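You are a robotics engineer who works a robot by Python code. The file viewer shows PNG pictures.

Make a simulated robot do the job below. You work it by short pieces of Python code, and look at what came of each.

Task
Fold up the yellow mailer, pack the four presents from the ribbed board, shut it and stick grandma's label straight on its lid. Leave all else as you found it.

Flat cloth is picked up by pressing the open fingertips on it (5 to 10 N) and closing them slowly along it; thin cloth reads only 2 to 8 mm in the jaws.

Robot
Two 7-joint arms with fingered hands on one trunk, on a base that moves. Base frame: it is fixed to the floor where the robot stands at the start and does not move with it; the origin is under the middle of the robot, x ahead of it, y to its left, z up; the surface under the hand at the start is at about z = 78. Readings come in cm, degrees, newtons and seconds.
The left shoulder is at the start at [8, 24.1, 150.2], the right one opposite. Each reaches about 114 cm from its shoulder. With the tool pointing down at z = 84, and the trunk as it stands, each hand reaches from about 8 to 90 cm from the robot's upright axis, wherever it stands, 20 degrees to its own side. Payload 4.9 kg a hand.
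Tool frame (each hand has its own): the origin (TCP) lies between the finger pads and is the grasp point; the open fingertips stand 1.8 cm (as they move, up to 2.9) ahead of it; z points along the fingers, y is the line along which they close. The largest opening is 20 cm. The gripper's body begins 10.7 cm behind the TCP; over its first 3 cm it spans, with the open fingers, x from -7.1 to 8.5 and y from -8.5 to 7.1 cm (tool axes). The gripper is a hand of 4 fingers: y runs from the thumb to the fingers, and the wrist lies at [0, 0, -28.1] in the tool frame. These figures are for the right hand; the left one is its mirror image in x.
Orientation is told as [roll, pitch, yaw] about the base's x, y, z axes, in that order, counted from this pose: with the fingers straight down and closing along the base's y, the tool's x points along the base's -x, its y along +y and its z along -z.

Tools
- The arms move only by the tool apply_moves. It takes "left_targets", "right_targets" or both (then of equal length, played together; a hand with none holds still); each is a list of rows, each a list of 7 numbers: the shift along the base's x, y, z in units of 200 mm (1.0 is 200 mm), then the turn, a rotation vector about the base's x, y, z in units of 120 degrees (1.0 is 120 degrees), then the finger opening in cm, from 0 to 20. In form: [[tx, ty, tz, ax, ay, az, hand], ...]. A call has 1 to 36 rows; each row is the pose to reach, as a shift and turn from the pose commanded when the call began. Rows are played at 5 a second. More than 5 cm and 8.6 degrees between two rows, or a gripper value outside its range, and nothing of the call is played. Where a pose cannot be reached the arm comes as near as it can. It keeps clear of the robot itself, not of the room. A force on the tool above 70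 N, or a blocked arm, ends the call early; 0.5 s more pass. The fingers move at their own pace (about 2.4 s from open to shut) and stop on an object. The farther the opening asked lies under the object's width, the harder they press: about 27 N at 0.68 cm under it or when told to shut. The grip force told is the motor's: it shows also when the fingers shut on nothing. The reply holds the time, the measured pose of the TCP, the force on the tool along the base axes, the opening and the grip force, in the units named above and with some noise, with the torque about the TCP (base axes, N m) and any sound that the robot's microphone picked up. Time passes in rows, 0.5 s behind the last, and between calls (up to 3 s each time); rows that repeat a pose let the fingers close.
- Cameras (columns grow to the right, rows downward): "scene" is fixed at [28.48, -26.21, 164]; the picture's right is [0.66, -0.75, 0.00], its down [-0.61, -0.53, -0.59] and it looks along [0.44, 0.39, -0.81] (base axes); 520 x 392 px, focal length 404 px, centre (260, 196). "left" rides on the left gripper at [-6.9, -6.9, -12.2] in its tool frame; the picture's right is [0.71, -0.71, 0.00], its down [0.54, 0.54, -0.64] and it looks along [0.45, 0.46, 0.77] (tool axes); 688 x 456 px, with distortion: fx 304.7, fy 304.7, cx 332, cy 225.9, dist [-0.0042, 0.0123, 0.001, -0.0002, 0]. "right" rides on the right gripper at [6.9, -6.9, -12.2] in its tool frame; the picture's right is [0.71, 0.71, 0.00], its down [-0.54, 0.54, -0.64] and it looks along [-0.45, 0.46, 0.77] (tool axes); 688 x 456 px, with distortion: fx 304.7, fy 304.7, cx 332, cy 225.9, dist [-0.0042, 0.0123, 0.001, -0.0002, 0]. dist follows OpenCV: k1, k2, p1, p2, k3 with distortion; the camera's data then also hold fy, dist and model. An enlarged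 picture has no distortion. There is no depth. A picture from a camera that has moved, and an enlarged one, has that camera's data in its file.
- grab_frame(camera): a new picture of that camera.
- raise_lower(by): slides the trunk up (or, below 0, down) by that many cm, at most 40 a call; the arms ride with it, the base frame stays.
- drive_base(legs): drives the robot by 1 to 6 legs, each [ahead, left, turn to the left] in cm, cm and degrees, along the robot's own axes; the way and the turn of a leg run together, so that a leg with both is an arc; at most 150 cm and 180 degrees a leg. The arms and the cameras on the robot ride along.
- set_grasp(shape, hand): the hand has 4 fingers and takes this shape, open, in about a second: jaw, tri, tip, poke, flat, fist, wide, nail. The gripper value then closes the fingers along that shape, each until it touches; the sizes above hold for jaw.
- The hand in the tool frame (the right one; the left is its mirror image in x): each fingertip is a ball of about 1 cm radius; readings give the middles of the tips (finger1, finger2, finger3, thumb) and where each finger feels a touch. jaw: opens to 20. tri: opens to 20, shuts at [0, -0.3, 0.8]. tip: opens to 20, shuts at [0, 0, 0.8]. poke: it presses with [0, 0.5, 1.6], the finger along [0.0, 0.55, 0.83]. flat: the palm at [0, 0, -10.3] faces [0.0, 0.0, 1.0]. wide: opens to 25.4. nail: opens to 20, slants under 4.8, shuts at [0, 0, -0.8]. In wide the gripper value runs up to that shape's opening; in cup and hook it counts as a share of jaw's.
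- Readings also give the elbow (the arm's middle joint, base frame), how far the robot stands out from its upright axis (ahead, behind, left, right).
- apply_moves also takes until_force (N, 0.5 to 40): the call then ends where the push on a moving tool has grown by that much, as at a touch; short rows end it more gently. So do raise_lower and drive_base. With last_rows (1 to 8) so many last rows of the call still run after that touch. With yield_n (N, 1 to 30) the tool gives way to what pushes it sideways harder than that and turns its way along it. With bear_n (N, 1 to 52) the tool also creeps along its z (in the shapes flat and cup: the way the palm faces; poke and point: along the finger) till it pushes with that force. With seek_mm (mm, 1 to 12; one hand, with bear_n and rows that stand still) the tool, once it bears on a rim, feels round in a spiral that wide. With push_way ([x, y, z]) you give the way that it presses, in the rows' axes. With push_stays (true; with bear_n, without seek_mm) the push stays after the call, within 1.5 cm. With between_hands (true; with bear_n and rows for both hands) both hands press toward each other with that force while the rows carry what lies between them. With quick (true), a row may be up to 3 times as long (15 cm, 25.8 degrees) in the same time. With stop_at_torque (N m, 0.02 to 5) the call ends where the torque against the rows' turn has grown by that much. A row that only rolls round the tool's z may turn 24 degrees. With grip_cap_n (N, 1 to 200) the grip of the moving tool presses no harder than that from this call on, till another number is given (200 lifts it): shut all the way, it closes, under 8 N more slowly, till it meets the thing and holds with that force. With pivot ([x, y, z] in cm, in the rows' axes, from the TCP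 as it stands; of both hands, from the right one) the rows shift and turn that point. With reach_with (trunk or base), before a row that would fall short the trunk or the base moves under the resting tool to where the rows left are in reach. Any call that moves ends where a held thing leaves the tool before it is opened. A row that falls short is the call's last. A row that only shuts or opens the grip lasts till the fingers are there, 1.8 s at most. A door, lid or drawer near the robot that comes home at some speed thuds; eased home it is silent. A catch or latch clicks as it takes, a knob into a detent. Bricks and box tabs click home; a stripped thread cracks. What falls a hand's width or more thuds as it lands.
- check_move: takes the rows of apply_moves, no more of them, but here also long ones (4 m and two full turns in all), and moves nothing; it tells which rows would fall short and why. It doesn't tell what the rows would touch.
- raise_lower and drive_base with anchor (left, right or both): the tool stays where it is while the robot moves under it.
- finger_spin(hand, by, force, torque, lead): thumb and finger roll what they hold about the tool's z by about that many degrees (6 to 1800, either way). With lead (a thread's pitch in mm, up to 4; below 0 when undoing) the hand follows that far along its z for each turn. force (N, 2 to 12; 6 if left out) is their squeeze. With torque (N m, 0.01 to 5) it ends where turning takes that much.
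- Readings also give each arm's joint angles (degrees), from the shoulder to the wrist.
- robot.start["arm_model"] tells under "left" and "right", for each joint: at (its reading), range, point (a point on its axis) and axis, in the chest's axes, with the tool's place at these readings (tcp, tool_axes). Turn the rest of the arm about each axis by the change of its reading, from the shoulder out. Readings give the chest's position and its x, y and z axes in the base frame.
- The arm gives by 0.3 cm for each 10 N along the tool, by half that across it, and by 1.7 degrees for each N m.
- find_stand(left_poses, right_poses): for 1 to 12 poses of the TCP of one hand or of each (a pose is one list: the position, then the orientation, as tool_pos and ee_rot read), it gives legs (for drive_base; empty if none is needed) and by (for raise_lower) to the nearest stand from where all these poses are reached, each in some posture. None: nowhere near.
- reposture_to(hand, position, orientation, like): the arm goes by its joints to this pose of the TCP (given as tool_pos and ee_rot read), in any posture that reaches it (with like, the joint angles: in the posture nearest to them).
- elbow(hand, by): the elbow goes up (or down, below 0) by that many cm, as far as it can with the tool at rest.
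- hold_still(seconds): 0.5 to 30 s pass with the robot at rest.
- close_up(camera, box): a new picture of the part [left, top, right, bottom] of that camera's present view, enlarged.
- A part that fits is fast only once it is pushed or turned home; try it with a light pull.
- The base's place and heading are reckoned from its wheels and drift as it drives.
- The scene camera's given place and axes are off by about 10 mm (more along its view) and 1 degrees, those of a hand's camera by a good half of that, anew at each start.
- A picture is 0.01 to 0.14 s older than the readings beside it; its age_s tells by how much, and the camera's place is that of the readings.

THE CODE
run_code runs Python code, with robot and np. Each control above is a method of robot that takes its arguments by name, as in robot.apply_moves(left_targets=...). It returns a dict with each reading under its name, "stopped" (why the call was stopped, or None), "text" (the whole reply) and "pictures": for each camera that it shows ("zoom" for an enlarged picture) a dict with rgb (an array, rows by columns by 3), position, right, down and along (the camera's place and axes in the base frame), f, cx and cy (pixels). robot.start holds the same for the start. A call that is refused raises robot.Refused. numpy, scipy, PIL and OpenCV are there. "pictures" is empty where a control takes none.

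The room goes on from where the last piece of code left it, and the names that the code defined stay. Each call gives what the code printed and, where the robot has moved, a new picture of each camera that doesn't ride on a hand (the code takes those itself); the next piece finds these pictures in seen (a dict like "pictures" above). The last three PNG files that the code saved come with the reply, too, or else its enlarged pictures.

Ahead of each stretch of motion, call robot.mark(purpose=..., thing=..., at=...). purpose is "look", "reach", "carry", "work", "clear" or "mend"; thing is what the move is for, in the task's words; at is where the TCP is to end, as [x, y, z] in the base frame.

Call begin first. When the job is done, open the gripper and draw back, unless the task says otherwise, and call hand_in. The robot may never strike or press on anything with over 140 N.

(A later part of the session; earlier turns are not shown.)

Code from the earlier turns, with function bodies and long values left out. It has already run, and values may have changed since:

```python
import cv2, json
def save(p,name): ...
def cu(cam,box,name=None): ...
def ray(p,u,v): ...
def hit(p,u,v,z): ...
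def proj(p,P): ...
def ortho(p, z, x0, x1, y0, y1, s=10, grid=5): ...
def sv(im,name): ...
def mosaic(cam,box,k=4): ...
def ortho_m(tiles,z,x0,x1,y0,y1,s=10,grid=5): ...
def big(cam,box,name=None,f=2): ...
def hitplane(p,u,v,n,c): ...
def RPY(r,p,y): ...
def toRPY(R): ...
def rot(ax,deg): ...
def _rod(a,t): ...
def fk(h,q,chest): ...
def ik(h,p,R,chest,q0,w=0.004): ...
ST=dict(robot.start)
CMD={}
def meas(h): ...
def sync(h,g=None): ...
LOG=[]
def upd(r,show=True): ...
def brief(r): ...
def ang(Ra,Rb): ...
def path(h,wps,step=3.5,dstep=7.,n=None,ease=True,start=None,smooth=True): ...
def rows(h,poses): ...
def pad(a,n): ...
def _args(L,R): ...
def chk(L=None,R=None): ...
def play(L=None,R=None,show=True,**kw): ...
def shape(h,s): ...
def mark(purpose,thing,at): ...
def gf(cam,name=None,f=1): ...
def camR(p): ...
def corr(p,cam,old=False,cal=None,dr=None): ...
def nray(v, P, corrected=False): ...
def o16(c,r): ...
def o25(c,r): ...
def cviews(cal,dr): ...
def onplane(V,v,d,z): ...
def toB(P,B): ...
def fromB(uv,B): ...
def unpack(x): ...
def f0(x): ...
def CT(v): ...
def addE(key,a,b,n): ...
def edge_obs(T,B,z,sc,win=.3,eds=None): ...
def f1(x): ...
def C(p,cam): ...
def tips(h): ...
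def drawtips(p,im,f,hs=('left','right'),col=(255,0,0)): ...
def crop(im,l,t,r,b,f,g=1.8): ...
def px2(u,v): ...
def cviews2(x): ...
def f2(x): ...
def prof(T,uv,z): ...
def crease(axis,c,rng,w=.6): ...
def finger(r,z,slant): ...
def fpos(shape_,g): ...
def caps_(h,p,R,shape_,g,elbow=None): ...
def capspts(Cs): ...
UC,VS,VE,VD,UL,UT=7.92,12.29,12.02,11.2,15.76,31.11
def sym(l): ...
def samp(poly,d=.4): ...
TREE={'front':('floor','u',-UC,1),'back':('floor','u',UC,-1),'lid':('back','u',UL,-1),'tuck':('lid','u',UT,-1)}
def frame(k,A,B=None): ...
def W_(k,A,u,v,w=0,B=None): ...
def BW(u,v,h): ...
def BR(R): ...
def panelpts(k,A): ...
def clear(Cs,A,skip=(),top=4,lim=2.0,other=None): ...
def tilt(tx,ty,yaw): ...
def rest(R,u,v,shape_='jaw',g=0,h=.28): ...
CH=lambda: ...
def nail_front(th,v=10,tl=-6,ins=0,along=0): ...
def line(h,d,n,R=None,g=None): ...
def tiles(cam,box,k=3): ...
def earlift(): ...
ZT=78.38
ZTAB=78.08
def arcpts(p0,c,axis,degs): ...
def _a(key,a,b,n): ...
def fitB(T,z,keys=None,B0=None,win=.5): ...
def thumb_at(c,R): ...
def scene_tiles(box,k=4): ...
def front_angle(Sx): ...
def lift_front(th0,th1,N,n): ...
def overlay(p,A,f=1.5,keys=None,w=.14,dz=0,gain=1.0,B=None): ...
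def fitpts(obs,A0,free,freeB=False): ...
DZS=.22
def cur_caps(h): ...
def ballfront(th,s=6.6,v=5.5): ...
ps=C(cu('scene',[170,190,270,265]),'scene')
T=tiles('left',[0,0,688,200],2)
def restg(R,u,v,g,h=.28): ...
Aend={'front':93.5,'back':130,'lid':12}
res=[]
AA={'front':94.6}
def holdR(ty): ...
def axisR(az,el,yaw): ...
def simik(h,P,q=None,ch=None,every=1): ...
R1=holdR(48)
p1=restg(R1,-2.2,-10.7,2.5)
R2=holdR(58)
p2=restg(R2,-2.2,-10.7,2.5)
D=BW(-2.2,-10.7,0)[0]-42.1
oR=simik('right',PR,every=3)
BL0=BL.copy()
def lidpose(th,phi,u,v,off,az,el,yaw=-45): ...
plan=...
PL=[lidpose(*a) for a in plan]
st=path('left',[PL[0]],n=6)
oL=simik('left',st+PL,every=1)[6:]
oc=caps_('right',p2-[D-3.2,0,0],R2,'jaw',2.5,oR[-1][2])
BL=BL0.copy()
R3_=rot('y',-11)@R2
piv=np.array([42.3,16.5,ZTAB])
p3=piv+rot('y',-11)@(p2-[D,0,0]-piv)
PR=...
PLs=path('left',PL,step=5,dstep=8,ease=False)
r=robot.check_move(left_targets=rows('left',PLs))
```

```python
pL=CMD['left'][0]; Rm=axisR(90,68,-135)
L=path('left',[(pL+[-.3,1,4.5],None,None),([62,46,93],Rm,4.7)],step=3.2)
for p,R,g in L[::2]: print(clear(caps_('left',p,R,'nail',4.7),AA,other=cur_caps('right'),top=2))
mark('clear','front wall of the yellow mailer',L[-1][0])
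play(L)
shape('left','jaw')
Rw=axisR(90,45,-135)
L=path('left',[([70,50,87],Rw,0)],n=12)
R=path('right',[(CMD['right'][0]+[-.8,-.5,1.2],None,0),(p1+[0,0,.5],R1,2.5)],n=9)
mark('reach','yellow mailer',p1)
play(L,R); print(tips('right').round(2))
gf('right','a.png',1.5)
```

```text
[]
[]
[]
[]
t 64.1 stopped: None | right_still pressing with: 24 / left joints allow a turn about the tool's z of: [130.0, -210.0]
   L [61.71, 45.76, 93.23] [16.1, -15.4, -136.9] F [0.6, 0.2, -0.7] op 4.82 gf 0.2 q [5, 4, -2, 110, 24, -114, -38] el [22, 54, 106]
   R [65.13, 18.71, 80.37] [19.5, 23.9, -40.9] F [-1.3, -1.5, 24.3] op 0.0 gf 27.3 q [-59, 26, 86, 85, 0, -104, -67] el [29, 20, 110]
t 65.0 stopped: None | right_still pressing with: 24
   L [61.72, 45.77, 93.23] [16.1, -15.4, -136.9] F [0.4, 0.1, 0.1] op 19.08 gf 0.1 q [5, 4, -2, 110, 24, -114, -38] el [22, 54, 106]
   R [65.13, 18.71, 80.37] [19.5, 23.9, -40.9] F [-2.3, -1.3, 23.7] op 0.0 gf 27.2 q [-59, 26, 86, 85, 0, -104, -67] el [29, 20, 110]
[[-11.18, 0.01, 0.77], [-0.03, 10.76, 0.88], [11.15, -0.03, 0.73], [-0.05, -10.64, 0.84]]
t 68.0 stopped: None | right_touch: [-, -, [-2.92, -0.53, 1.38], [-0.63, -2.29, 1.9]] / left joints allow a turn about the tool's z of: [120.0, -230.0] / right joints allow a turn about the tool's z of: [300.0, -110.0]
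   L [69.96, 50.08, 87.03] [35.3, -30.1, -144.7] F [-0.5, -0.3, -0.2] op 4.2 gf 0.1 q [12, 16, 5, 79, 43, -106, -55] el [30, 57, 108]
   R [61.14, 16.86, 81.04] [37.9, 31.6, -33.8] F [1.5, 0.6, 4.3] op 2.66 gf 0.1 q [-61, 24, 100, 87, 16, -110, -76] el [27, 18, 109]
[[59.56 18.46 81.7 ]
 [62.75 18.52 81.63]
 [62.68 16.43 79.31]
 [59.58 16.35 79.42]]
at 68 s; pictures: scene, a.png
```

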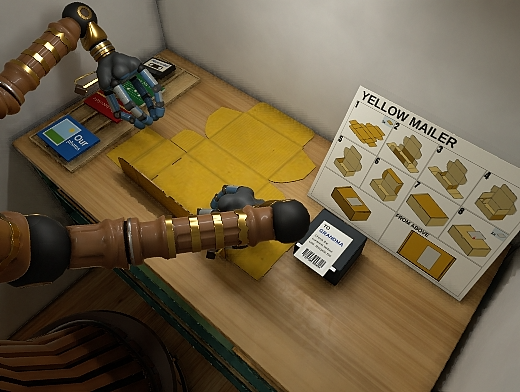

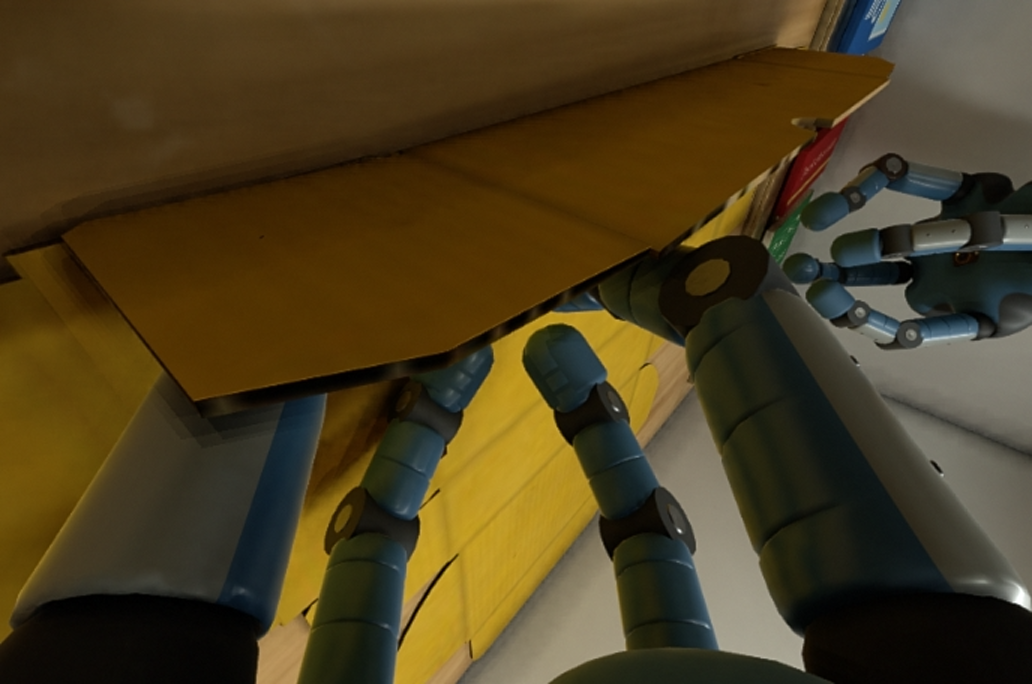

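```python
def syncF(h):
    p,R=meas(h); F=np.array(ST.get(h+'_mean force') if (h+'_mean force') in LOG[-1] else ST[h+'_ft_force'],float); a=R[:,2]
    if np.linalg.norm(F)<1.5: F=F*0
    CMD[h]=[p-(.015*F+.015*(F@a)*a),R,CMD[h][2]]
syncF('right'); pr=CMD['right'][0].copy(); dz=pr-p1
n=12; P=[(pr,R1,2.5)]*2
for i in range(1,n+1):
    t=i/n; t=t-.17*np.sin(2*np.pi*t)/np.pi*1.5; Rr=holdR(48+10*t); P.append((restg(Rr,-2.2,-10.7,2.5)+dz-[D*t,0,0],Rr,2.5))
mark('carry','yellow mailer',P[-1][0])
r=play(None,P,bear_n=10,push_way=[0,0,-1]); syncF('right'); print(tips('right').round(2))
gf('left','a.png',1.5); big('scene',[40,110,330,330],'b.png')
```

```text
t 71.2 stopped: None | right_touch: [[4.83, -0.75, -0.68], -, [-4.8, -0.48, -0.35], [-0.5, -3.13, 1.29]] / right hand out of reach, approached as far as the arm can: row 12 (row 12: joint 1, 3, 6 at its end (1 is at the shoulder); short by 1.2 cm and 1.0 degrees) / right joints allow a turn about the tool's z of: [250.0, -90.0]
   L [70.14, 49.92, 86.9] [35.1, -30.0, -144.6] F [0.7, 0.1, -1.0] op 0.0 gf 27.1 q [12, 16, 5, 78, 43, -105, -55] el [30, 57, 108]
   R [45.3, 16.45, 81.16] [46.6, 35.4, -29.6] F [5.8, -0.8, 13.1] op 2.52 gf 0.0 q [-102, 23, 145, 99, 31, -116, -79] el [14, 19, 108]
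[[43.83 18.09 82.02]
 [46.92 17.99 82.  ]
 [46.9  16.28 79.5 ]
 [43.67 16.18 79.32]]
at 71 s; pictures: scene, a.png, b.png
```

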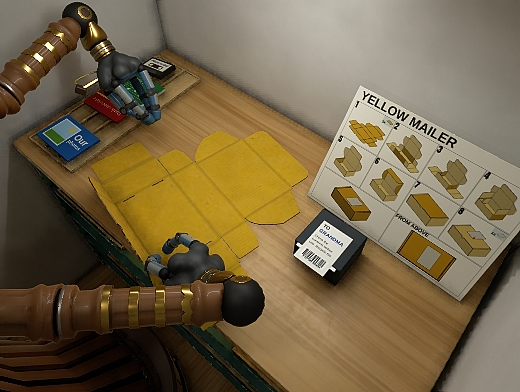

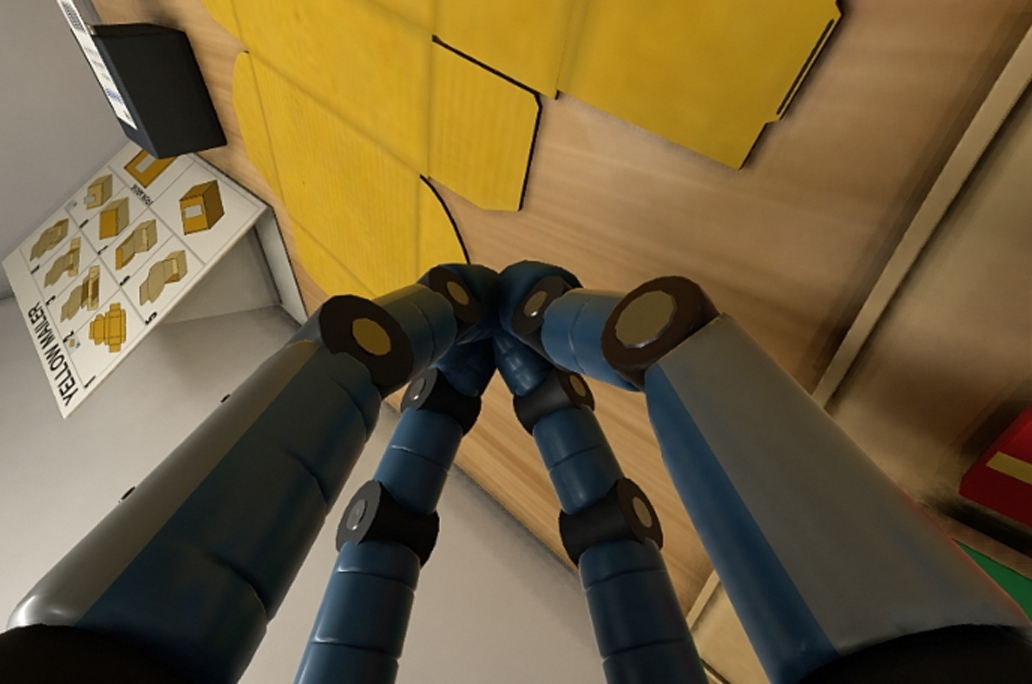

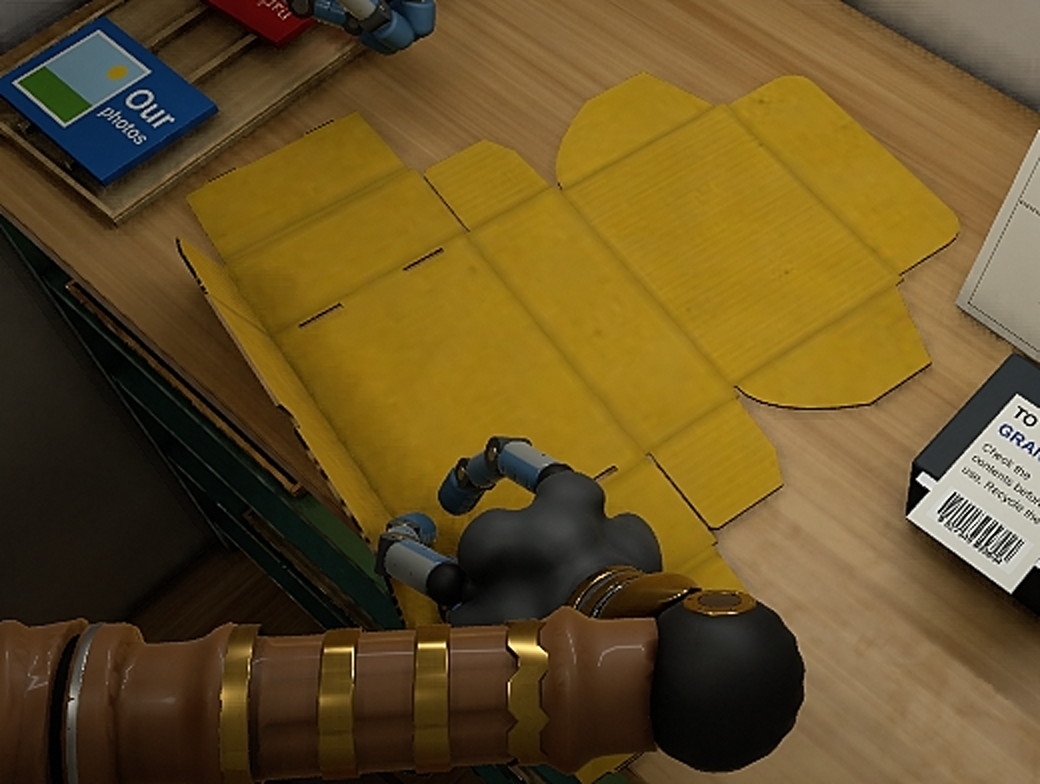

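```python
ps=C(cu('scene',[40,110,330,330]),'scene')
A_,Bn=fitpts([(ps,(188/2,197/2),'siL',(-7.35,28.42,.14),DZS),(ps,(357/2,112/2),'siL',(7.35,28.42,.14),DZS),(ps,(931/2,363/2),'dR',(28.1,-18.1,.14),DZS),(ps,(643/2,72/2),'dL',(28.1,18.1,.14),DZS)],{'front':94},[],True)
Sx=scene_tiles([80,120,320,290]); BL=fitB(Sx,78.6,B0=Bn)
sv(overlay(ps,{'front':94},2,dz=DZS),'a.png')
pr_=C(gf('right'),'right'); P0,R0_=meas('right'); print(ST['right_fingertips'])
sv(cv2.resize(np.clip(pr_['rgb']*1.5,0,255).astype(np.uint8),None,fx=1.5,fy=1.5,interpolation=cv2.INTER_CUBIC),'b.png')
pl_=C(gf('left'),'left'); P0,R0_=meas('left'); print(ST['left_fingertips'])
for (u,v),w in(((537,301),.97),((643,317),1.09)):
    q=hitplane(pl_,u/1.5,v/1.5,R0_[:,0],R0_[:,0]@P0-w); print((R0_.T@(q-P0)).round(2))
```

```text
{'front': 94} [ 52.94  26.45 -11.87] res 0.17
fitB [ 52.97  26.62 -11.87] 85 0.004739563781894773
[[2.2, 0.11, 0.86], [-0.04, 2.24, 0.83], [-2.17, 0.08, 0.81], [-0.02, -2.34, 0.79]]
[[-0.83, 0.1, 0.9], [-0.03, 1.17, 1.04], [0.78, -0.07, 0.96], [-0.06, -0.95, 0.88]]
[-0.97 -2.59 -1.93]
[-1.09 -5.09 -5.12]
at 71 s; pictures: a.png, b.png
```

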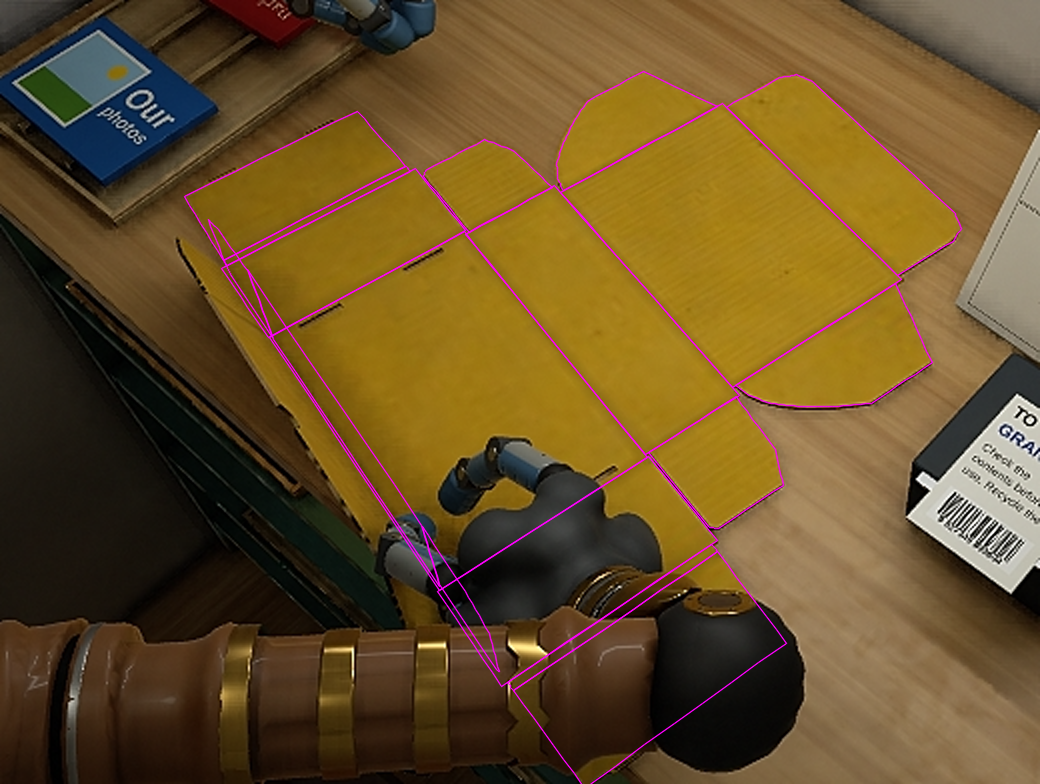

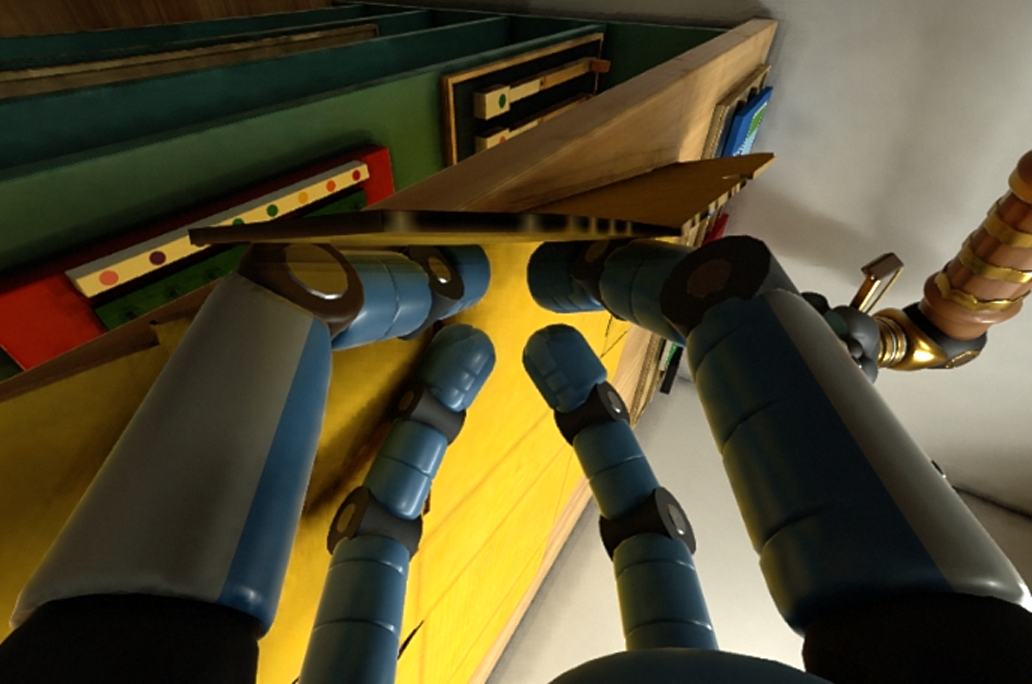

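```python
def finger2(r,z,slant):
    tip=np.array([r,z]); a=np.radians(slant); dip=tip-3.1*np.array([-np.sin(a),np.cos(a)]); b=np.array([5.6,-11.7]); d=dip-b; D=min(np.linalg.norm(d),10.79)
    al=np.arccos(np.clip((6.65**2+D*D-4.15**2)/(2*6.65*D),-1,1)); th=np.arctan2(d[0],d[1])+al
    return np.array([b,b+6.65*np.array([np.sin(th),np.cos(th)]),dip,tip])
P0,R0_=meas('right')
for (u,v),w in(((440,267),.97),((313,270),1.09)):
    q=hitplane(pr_,u/1.5,v/1.5,R0_[:,0],R0_[:,0]@P0+w); print((R0_.T@(q-P0)).round(2))
def fpos(shape_,g):
    r=1+g/2; zz=np.interp(g,[0,3,10,14,20],[.88,.82,1.0,1.0,.8]); sl=np.interp(g,[0,2.5,20],[30,30,-5])
    jaw=finger2(r,zz,sl); wing=finger(14.57,-1.27,-41)
    if shape_=='jaw': return [jaw]*4
    if shape_=='tip': return [wing,jaw,wing,jaw]
    if shape_=='nail':
        f=finger(r,-.8,66) if g<=4.8 else jaw
        return [wing,f,wing,f]
print(fpos('jaw',0)[0].round(2),fpos('jaw',2.5)[0].round(2))
Bs=BL.copy(); BL=np.array([47.2,27,0.]); Aend={'front':94,'back':129,'lid':10}; res=[]
for g in(0,):
  for ty in(40,48,56):
   for u in(-3,-2):
    for v in(-11.3,):
     R=rot('x',ty)@RPY(0,0,-45); p=restg(R,u,v,g)
     for A in(Aend,{'front':94,'back':110,'lid':13},{'front':94,'back':95,'lid':15}):
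      c=clear(caps_('right',p,R,'jaw',g),A,skip=('floor','table'),top=9); c=[x for x in c if not(x[1][0]=='d' and x[2]=='soR')]
      print(g,ty,u,v,A['back'],c[:4])
BL=Bs
```

```text
[ 0.97 -3.9  -1.73]
[ 1.09 -6.54 -5.1 ]
[[  5.6  -11.7 ]
 [  5.11  -5.07]
 [  2.55  -1.8 ]
 [  1.     0.88]] [[  5.6  -11.7 ]
 [  6.39  -5.1 ]
 [  3.8   -1.85]
 [  2.25   0.83]]
0 40 -3 -11.3 129 [(-2.3, 'k0', 'dR'), (-1.5, 'palm', 'dR'), (-1.2, 'p1', 'dR'), (-1.0, 'm1', 'dR')]
0 40 -3 -11.3 110 [(-2.4, 'k1', 'dR'), (-1.2, 'p1', 'dR'), (-0.7, 'p3', 'efR'), (-0.4, 'p0', 'front')]
0 40 -3 -11.3 95 [(-0.7, 'p3', 'efR'), (-0.4, 'p0', 'front'), (-0.3, 'm0', 'front'), (-0.3, 'p0', 'efR')]
0 40 -2 -11.3 129 [(-1.8, 'k0', 'dR'), (-1.2, 'p0', 'dR'), (-1.1, 'm1', 'dR'), (-1.1, 'palm', 'dR')]
0 40 -2 -11.3 110 [(-2.0, 'k1', 'dR'), (-1.3, 'p1', 'dR'), (-0.9, 'palm', 'dR'), (0.3, 'p3', 'efR')]
0 40 -2 -11.3 95 [(0.3, 'p3', 'efR'), (0.4, 'p0', 'front'), (0.5, 'p0', 'efR'), (0.6, 'k1', 'dR')]
0 48 -3 -11.3 129 [(-1.5, 'k0', 'dR'), (-1.3, 'p1', 'dR'), (-1.1, 'm1', 'dR'), (-0.6, 'p3', 'efR')]
0 48 -3 -11.3 110 [(-1.4, 'k1', 'dR'), (-0.9, 'p1', 'dR'), (-0.6, 'p3', 'efR'), (-0.4, 'p0', 'efR')]
0 48 -3 -11.3 95 [(-0.6, 'p3', 'efR'), (-0.4, 'p0', 'efR'), (-0.2, 'm0', 'efR'), (-0.2, 'm3', 'efR')]
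0 48 -2 -11.3 129 [(-1.8, 'k0', 'dR'), (-1.0, 'm1', 'dR'), (-0.7, 'p0', 'dR'), (-0.7, 'p1', 'dR')]
0 48 -2 -11.3 110 [(-1.8, 'k1', 'dR'), (-1.3, 'p1', 'dR'), (0.4, 'p3', 'efR'), (0.5, 'p0', 'efR')]
0 48 -2 -11.3 95 [(0.4, 'p3', 'efR'), (0.5, 'p0', 'efR'), (0.6, 'm0', 'efR'), (0.6, 'p0', 'front')]
0 56 -3 -11.3 129 [(-1.2, 'p1', 'dR'), (-1.1, 'm1', 'dR'), (-0.5, 'p0', 'efR'), (-0.4, 'p3', 'efR')]
0 56 -3 -11.3 110 [(-0.5, 'p0', 'efR'), (-0.4, 'p3', 'efR'), (-0.3, 'm0', 'efR'), (-0.1, 'm3', 'efR')]
0 56 -3 -11.3 95 [(-0.5, 'p0', 'efR'), (-0.4, 'p3', 'efR'), (-0.3, 'm0', 'efR'), (-0.1, 'm3', 'efR')]
0 56 -2 -11.3 129 [(-1.2, 'm1', 'dR'), (-0.9, 'p1', 'dR'), (0.0, 'k0', 'dR'), (0.3, 'm2', 'soR')]
0 56 -2 -11.3 110 [(-0.3, 'p1', 'dR'), (0.0, 'k1', 'dR'), (0.3, 'm2', 'soR'), (0.3, 'm3', 'soR')]
0 56 -2 -11.3 95 [(0.3, 'm2', 'soR'), (0.3, 'm3', 'soR'), (0.4, 'p0', 'efR'), (0.5, 'p2', 'soR')]
at 71 s; pictures: none, as the robot has not moved
```

```python
pr,Rr=meas('right')
up=path('right',[(pr+[2.5,0,2.5],Rr,2.5),(pr+[7,3,11],rot('x',45)@RPY(0,0,-45),2.5)],step=3)
r=robot.check_move(right_targets=rows('right',up)); print(r['text']); o=simik('right',up,every=2)
for p,R,g in up: print(clear(caps_('right',p,R,'jaw',2.5),{'front':94},skip=('floor','table'),top=2))
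Rf=tilt(-13,0,-45); gF=16.4
def fence(x,y,h,R=Rf,g=gF):
    f=fpos('jaw',g)[0][3]; T_=np.array([[f[0],0,f[1]],[0,f[0],f[1]],[-f[0],0,f[1]],[0,-f[0],f[1]]])@R.T; i=np.argsort(T_[:,0])[:2]
    return np.array([x,y,ZTAB+h])-T_[i].mean(0)
pF=fence(50,32.3,2.0); print(pF,BW(-UC,11,0))
qT,e=ik('right',pF+[0,0,11],Rf,CH(),np.array([-25,-5,0,105,0,-85,-10.])); print(qT.round(),e)
for t in np.linspace(0,1,7):
    q=o[-1][0]*(1-t)+qT*t; p,R,pts=fk('right',q,CH()); print(p.round(1),toRPY(R).round(),pts[3].round())
simik('right',path('right',[(pF,Rf,gF),(fence(40.5,30.3,2),Rf,gF)],start=(pF+[0,0,11],Rf,2.5)),q=qT,every=2)
print(clear(caps_('right',pF,Rf,'jaw',gF),{'front':94},skip=('table',),top=5))
```

```text
right hand would fall short: row 1, 2, 3, 4, 5, 6 (row 1: joint 1, 3, 6 at its end (1 is at the shoulder); short by 1.0 cm and 0.0 degrees; another posture of the arm reaches the last pose; with reach_with the robot looks for a place from which the rows are in reach)
right fingertips at the last pose, as now bent (base frame): [[50.7, 21.1, 92.7], [53.7, 21.1, 92.6], [53.8, 19.0, 90.5], [50.5, 18.9, 90.4]]
   0 [46.6 16.5 82.3] [-107   20  144   99   35 -115  -74] 0.0 [ 14.  17. 107.]
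   2 [49.5 16.8 86.2] [-107   19  139  104   35 -115  -67] 0.5 [ 14.  17. 107.]
   4 [51.7 18.5 90.4] [-107   18  131  111   32 -115  -58] 0.9 [ 15.  17. 107.]
   5 [52.3 19.4 92.2] [-107   18  128  113   31 -115  -55] 1.2 [ 15.  17. 107.]
[(-0.9, 'm0', 'front'), (-0.9, 'p3', 'efR')]
[(0.3, 'p3', 'efR'), (0.5, 'm3', 'efR')]
[(1.6, 'p3', 'efR'), (1.7, 'm3', 'efR')]
[]
[]
[]
[56.13169489 32.3        82.43981309] [47.48654245 39.00891116 78.08      ]
[ -32.    2.   -7.  115.   -8. -107.  -10.] 0.0010523068849683497
[53.  19.8 91.5] [ 36.  29. -36.] [ 15.  17. 107.]
[57.8 22.4 94.2] [ 30.  24. -38.] [ 18.  16. 107.]
[60.8 24.4 96. ] [ 24.  18. -40.] [ 21.  14. 107.]
[62.1 26.1 96.7] [ 18.  11. -43.] [ 22.  13. 107.]
[61.7 27.7 96.3] [ 14.   3. -44.] [ 22.  11. 106.]
[59.7 29.7 95.1] [ 11.  -3. -45.] [ 21.   9. 106.]
[56.1 32.3 93.4] [  9.  -9. -46.] [ 20.   8. 106.]
   0 [56.1 32.3 91.7] [ -32    1   -7  113   -8 -104   -9] 0.0 [ 19.   8. 106.]
   2 [56.1 32.3 88.2] [-32   0  -7 110  -8 -99  -9] 0.0 [ 18.   7. 105.]
   4 [56.1 32.3 84.9] [-32  -1  -7 106  -8 -95  -8] 0.0 [ 18.   7. 105.]
   6 [56.1 32.3 82.8] [-32  -1  -7 103  -8 -92  -8] 0.0 [ 17.   7. 105.]
   8 [55.3 32.1 82.4] [-32  -2  -7 104  -8 -92  -8] 0.0 [ 17.   6. 105.]
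   10 [49.7 30.9 82.4] [-33  -9  -8 110 -10 -92  -5] 0.0 [ 12.   4. 105.]
   11 [46.6 30.3 82.4] [-34 -12  -9 113 -11 -92  -3] 0.0 [ 10.   2. 106.]
[(-0.9, 'm0', 'front'), (-0.3, 'm0', 'efL'), (-0.3, 'p0', 'front'), (0.1, 'p0', 'efL'), (0.2, 'd0', 'front')]
at 71 s; pictures: scene
```

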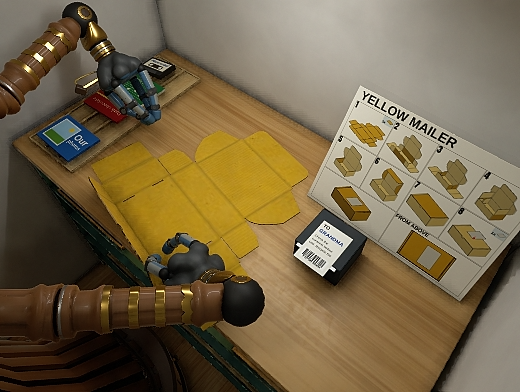

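```python
for d1,d2,Rx in (([4,0,1],[11,1,6],rot('x',52)@RPY(0,0,-45)),([4,1,1],[10,3,6],rot('y',-8)@rot('x',50)@RPY(0,0,-45)),([3,0,1.2],[8,2,6],rot('y',-14)@rot('x',50)@RPY(0,0,-45))):
    up=path('right',[(pr+d1,None,2.5),(pr+d2,Rx,2.5)],step=3.2)
    r=robot.check_move(right_targets=rows('right',up)); print(r['text'].split('\n')[0])
    print([clear(caps_('right',p,R,'jaw',2.5),{'front':94},skip=('floor','table'),top=1) for p,R,g in up])
```

```text
every row is in reach
[[(-0.5, 'm0', 'efR')], [(1.4, 'd3', 'soR')], [], [], []]
every row is in reach
[[(-0.8, 'm0', 'front')], [(1.5, 'd3', 'soR')], [], [], []]
every row is in reach
[[(-0.4, 'm0', 'front')], [(2.0, 'm0', 'front')], [], []]
at 71 s; pictures: scene
```

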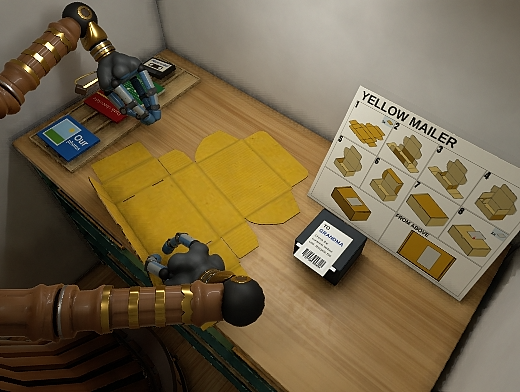

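```python
Rf=tilt(-1.5,0,-45)
up=path('right',[(pr+[2.6,0,1.5],None,2.5),(pr+[8,2,6.5],rot('y',-14)@rot('x',50)@RPY(0,0,-45),2.5)],step=3.0)
mark('mend','yellow mailer',[57.5,31,87.5])
play(None,up)
tp=np.array([57.5,31,87.5]); qT,e=ik('right',tp,Rf,CH(),np.array([-25,-5,0,105,0,-95,-10.])); print(qT.round(),e)
r=upd(robot.reposture_to(hand='right',position=tp.tolist(),orientation=toRPY(Rf).tolist(),like=qT.tolist())); sync('right')
ps=C(cu('scene',[40,110,330,330]),'scene')
Sx=scene_tiles([80,120,320,330]); BL=fitB(Sx,78.6,win=.8)
sv(overlay(ps,{'front':92},2,dz=DZS),'a.png'); sv(overlay(C(gf('right'),'right'),{'front':92}),'b.png')
```

```text
t 72.9 stopped: None | right joints allow a turn about the tool's z of: [260.0, -90.0]
   L [70.11, 49.91, 86.93] [35.1, -30.0, -144.6] F [0.2, 0.5, 0.2] op 0.0 gf 27.0 q [12, 16, 5, 78, 43, -105, -55] el [30, 57, 109]
   R [53.31, 18.45, 87.63] [48.3, 21.5, -28.6] F [0.4, -0.1, 0.0] op 2.62 gf 0.0 q [-93, 27, 132, 109, 28, -114, -83] el [17, 23, 109]
[ -29.    6.   -4.  102.   -0. -107.  -13.] 0.0007075259925470675
t 78.7 stopped: None | 
   L [70.12, 49.94, 86.9] [35.1, -30.0, -144.6] F [-0.5, 0.2, -0.5] op 0.0 gf 27.3 q [12, 16, 5, 78, 43, -105, -55] el [30, 57, 109]
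   R [57.49, 31.15, 87.62] [1.1, -1.2, -45.0] F [0.0, 0.3, 0.2] op 2.62 gf 0.1 q [-29, 6, -3, 104, -1, -108, -13] el [23, 9, 106]
fitB [ 52.96  26.65 -12.02] 80 0.006153480945634726
at 79 s; pictures: scene, a.png, b.png
```

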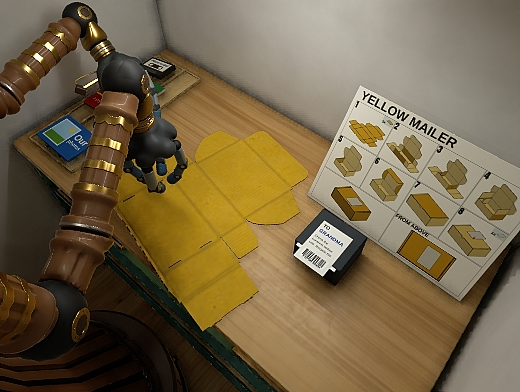

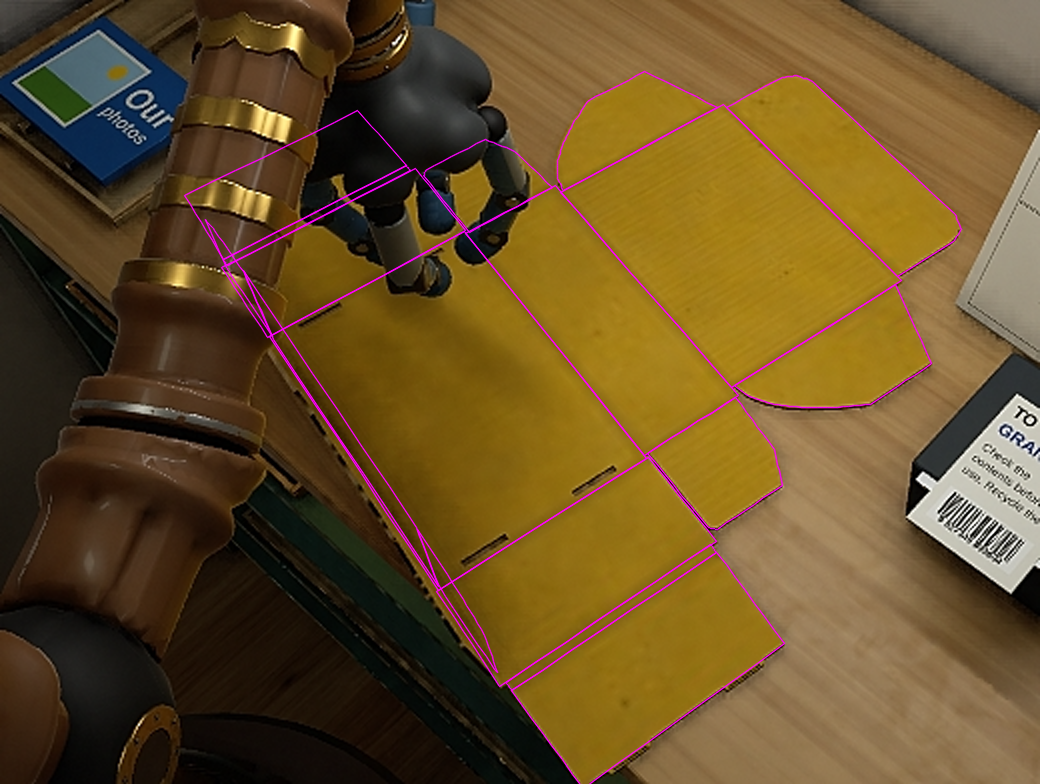

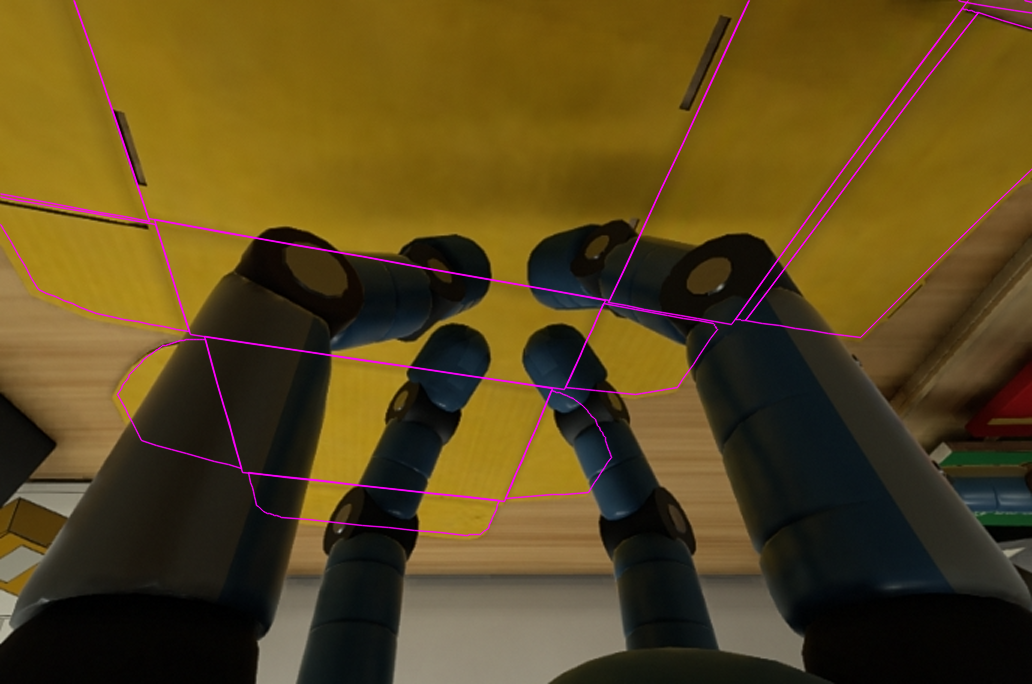

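```python
gF=14.5
pa=fence(50.6,32.6,2.3,Rf,gF); pb=fence(39.7,29.6,2.1,Rf,gF)
P=path('right',[(pa+[.4,0,1.5],Rf,gF)],n=7)
P+=path('right',[(pa,Rf,gF),(pb,Rf,gF)],start=P[-1],n=12)
chk(None,P)
mark('carry','yellow mailer',pb)
play(None,P); print(tips('right').round(2),ST['right_fingertips'])
ps=C(cu('scene',[40,130,330,350]),'scene'); sv(overlay(ps,{'front':86},2,dz=DZS,B=np.array([46.6,26.5,-2])),'a.png'); gf('right','b.png',1.5)
```

```text
check: every row is in reach
right fingertips at the last pose, as now bent (base frame): [[43.9, 31.1, 80.4], [47.1, 31.0, 80.4], [47.2, 27.8, 80.4], [44.0, 27.9, 80.4]]
t 82.9 stopped: None | right joints allow a turn about the tool's z of: [180.0, -170.0]
   L [70.09, 49.92, 86.93] [35.1, -30.0, -144.6] F [0.4, 0.9, 0.3] op 0.0 gf 26.3 q [12, 16, 5, 78, 43, -105, -55] el [30, 57, 108]
   R [45.52, 29.54, 81.36] [1.1, -1.2, -45.0] F [0.0, -0.1, -0.6] op 14.27 gf 0.1 q [-31, -9, -7, 111, -2, -100, -7] el [12, 4, 106]
[[39.74 35.27 80.36]
 [51.36 35.4  80.7 ]
 [51.29 23.72 80.67]
 [39.75 23.8  80.4 ]] [[8.16, -0.05, 0.83], [0.03, 8.26, 0.82], [-8.18, -0.05, 0.86], [0.04, -8.15, 0.8]]
at 83 s; pictures: scene, a.png, b.png
```

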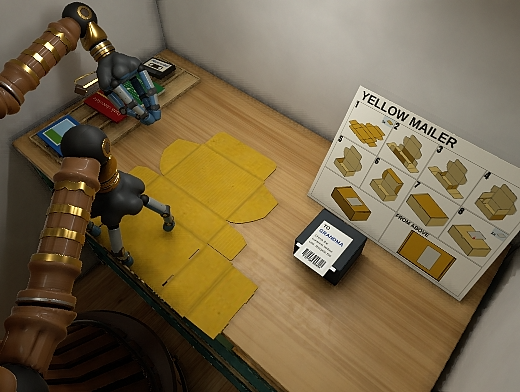

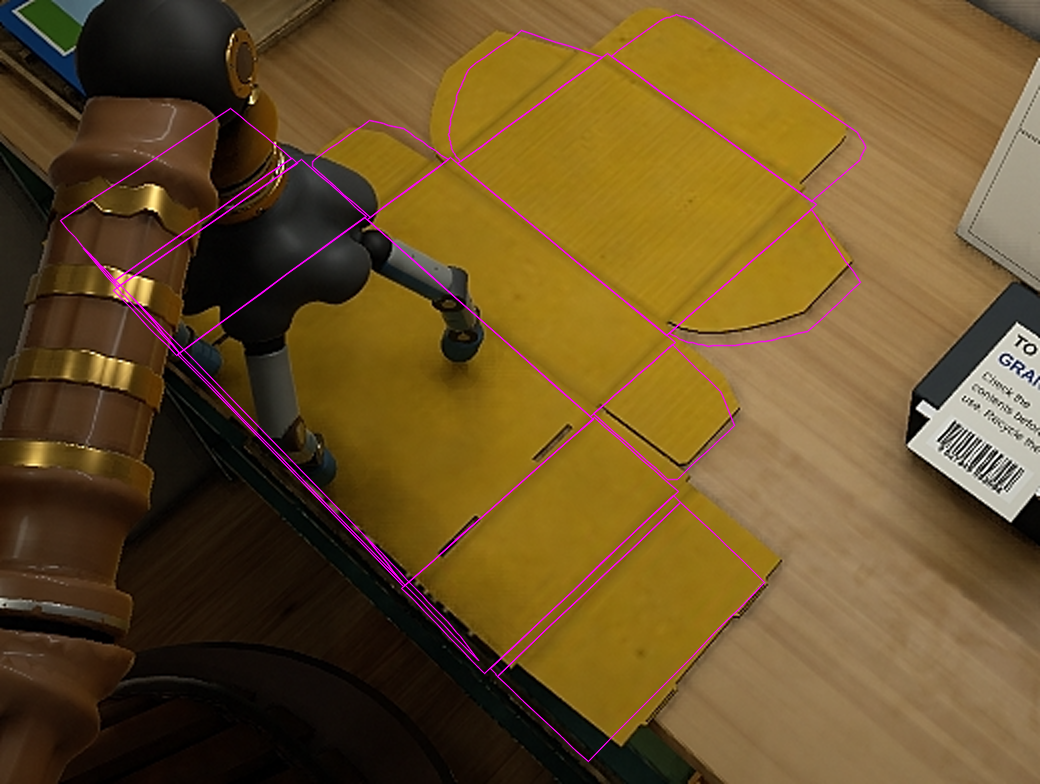

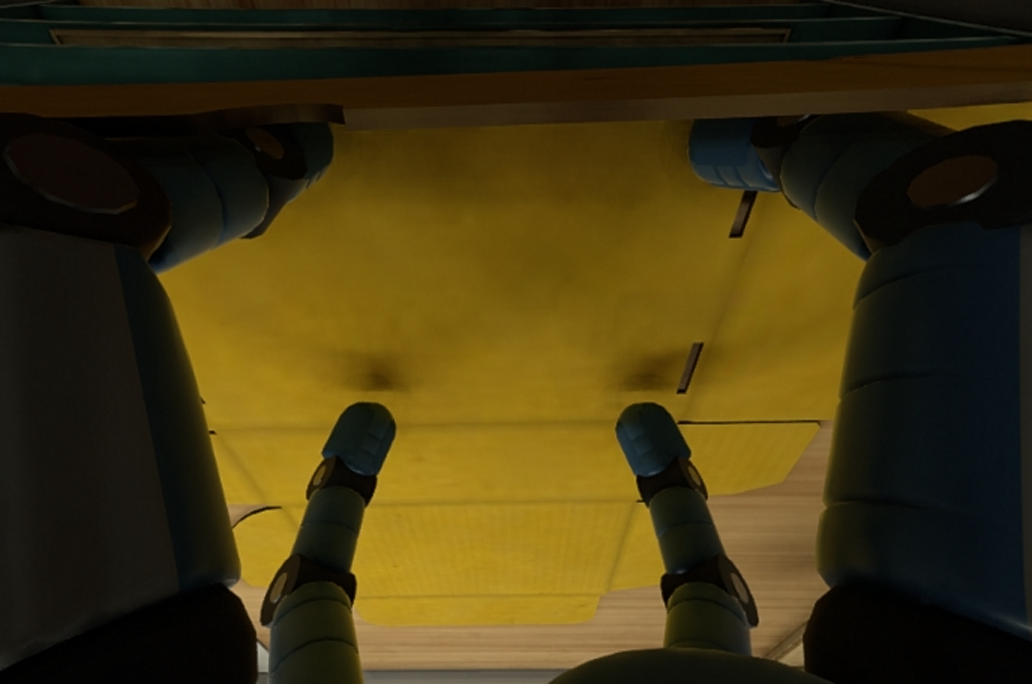

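```python
A_,Bn=fitpts([(ps,(780/2,560/2),'siR',(7.35,-28.42,.14),DZS),(ps,(622/2,744/2),'siR',(-7.35,-28.42,.14),DZS),(ps,(851/2,262/2),'dR',(28.1,-18.1,.14),DZS),(ps,(498/2,32/2),'dL',(28.1,18.1,.14),DZS)],{'front':86},[],True)
Sx=scene_tiles([130,120,300,345]); BL=fitB(Sx,78.6,B0=Bn); print(BW(-UC,12,0),BW(-UC,-12,0))
XE=42.35
p0,Rq,g=CMD['right']; pd=p0+[.35,0,-1.08]; piv=np.array([XE,29.5,ZTAB])
def tipped(p,R,a,piv=piv): Ry=rot('y',-a+1e-9); return piv+Ry@(p-piv),Ry@R
P=[(p0+[.2,0,-.55],Rq,g),(pd,Rq,g)]+[(*tipped(pd-[0,0,.1],Rq,a),g) for a in(1.5,4,7,9.5,11,11,11)]
mark('work','yellow mailer',P[-1][0])
play(None,P); print(tips('right').round(2))
big('scene',[130,110,300,270],'a.png'); gf('left','b.png',1.5)
```

```text
{'front': 86} [46.49 26.12  1.79] res 0.2
fitB [46.51 26.16  1.88] 77 0.005603871326668397
[38.19705504 37.8960305  78.08      ] [38.98405992 13.90893765 78.08      ]
t 84.8 stopped: None | left_mean force: [0.17, -0.09, -0.17] / right_mean force: [-0.8, 0.08, 5.18] / right_touch: [[8.62, -0.51, 1.84], -, -, -] / right joints allow a turn about the tool's z of: [180.0, -180.0]
   L [70.11, 49.92, 86.91] [35.1, -30.0, -144.6] F [-0.1, 0.1, -0.2] op 0.0 gf 27.3 q [12, 16, 5, 78, 43, -105, -55] el [30, 57, 108]
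   R [45.33, 29.46, 80.84] [8.5, -7.8, -45.2] F [-1.8, 0.5, 4.7] op 14.54 gf 0.1 q [-33, -14, -9, 114, -10, -90, -4] el [9, 2, 106]
[[39.65 35.27 78.99]
 [51.15 35.36 81.24]
 [51.18 23.68 81.1 ]
 [39.86 23.7  78.86]]
at 85 s; pictures: scene, a.png, b.png
```

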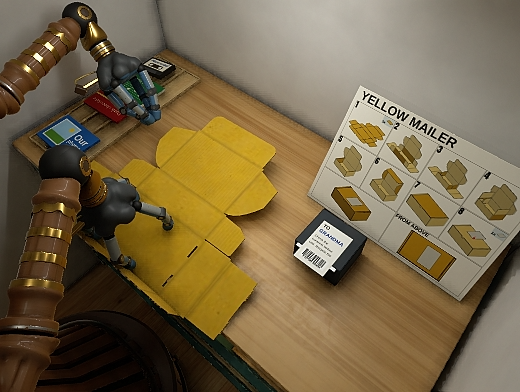

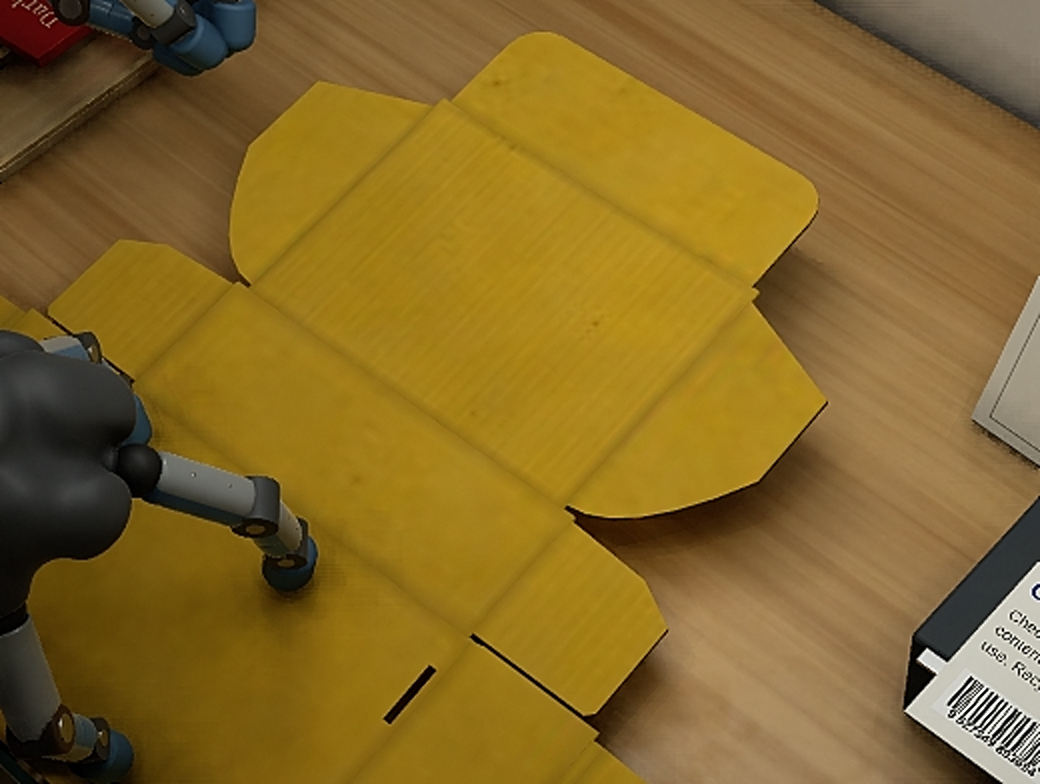

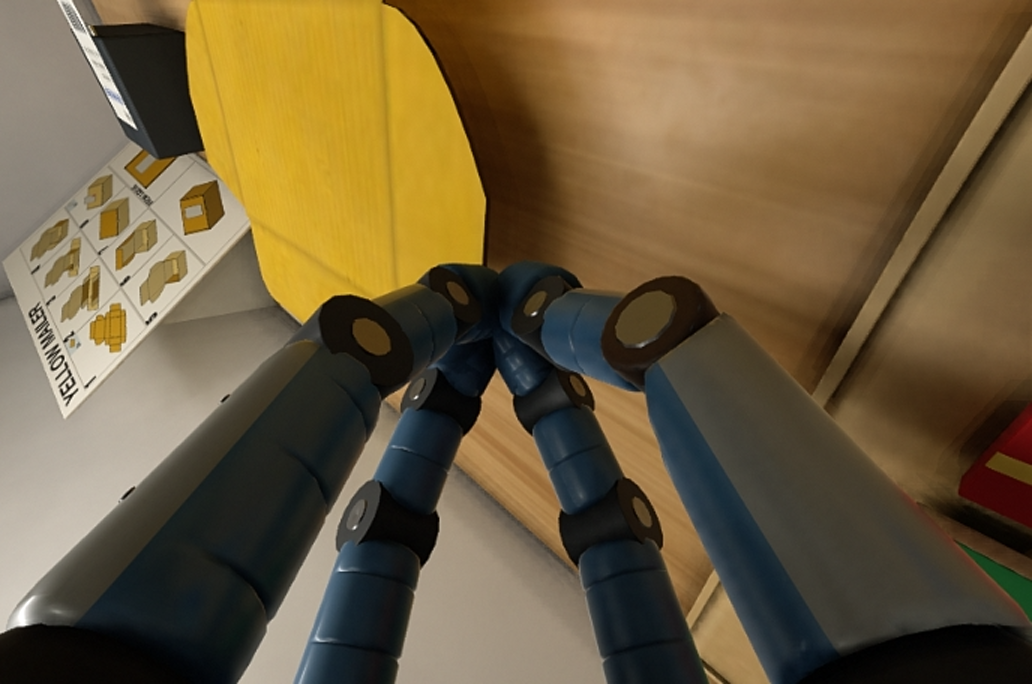

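```python
def frame(k,A,B=None):
    if k=='floor':
        B=BL if B is None else B; R=rot('z',B[2]+1e-9); t=np.array([B[0],B[1],ZT-.14])
        if A.get('tip',0):
            Ry=rot('y',-A['tip']); o=np.array([XE,0,ZTAB]); return Ry@R,o+Ry@(t-o)
        return R,t
    par,ax,c,sg=TREE[k]; R,t=frame(par,A,B); o=np.array([c,0,0.]) if ax=='u' else np.array([0,c,0.]); Ri=rot('y' if ax=='u' else 'x',sg*A.get(k,0)+1e-9)
    return R@Ri,t+R@(o-Ri@o)
ps=C(cu('scene',[130,110,300,270]),'scene'); pl_=C(gf('left'),'left')
ob=[(ps,(u/2,v/2),k,q,DZS) for (u,v),k,q in(((445,99),'lid',(UT,VD,.14)),((757,290),'lid',(UT,-VD,.14)),((321,81),'dL',(28.1,18.1,.14)),((827,403),'dR',(28.1,-18.1,.14)),((237,282),'back',(UL,VE,.14)),((574,514),'back',(UL,-VE,.14)),((472,634),'back',(8.1,-VE,.14)))]
ob+=[(pl_,(484/1.5,194/1.5),'dL',(22.6,18.1,.14),0)]
AT,Bt=fitpts(ob,{'front':86,'tip':9,'back':-3,'lid':-2},['tip','back','lid'],True)
BL=Bt; print(W_('tuck',AT,33.5,10.75,-.14)-[0,0,ZTAB],W_('dL',AT,28,18.1,-.14)-[0,0,ZTAB])
sv(overlay(pl_,AT),'a.png')
```

```text
{'front': 86, 'tip': np.float64(10.2), 'back': np.float64(-0.7), 'lid': np.float64(-1.6)} [46.55 26.15  1.88] res 0.13
[79.21135866 37.99475987  5.83215123] [73.52957318 45.16085626  5.03410596]
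at 85 s; pictures: a.png
```

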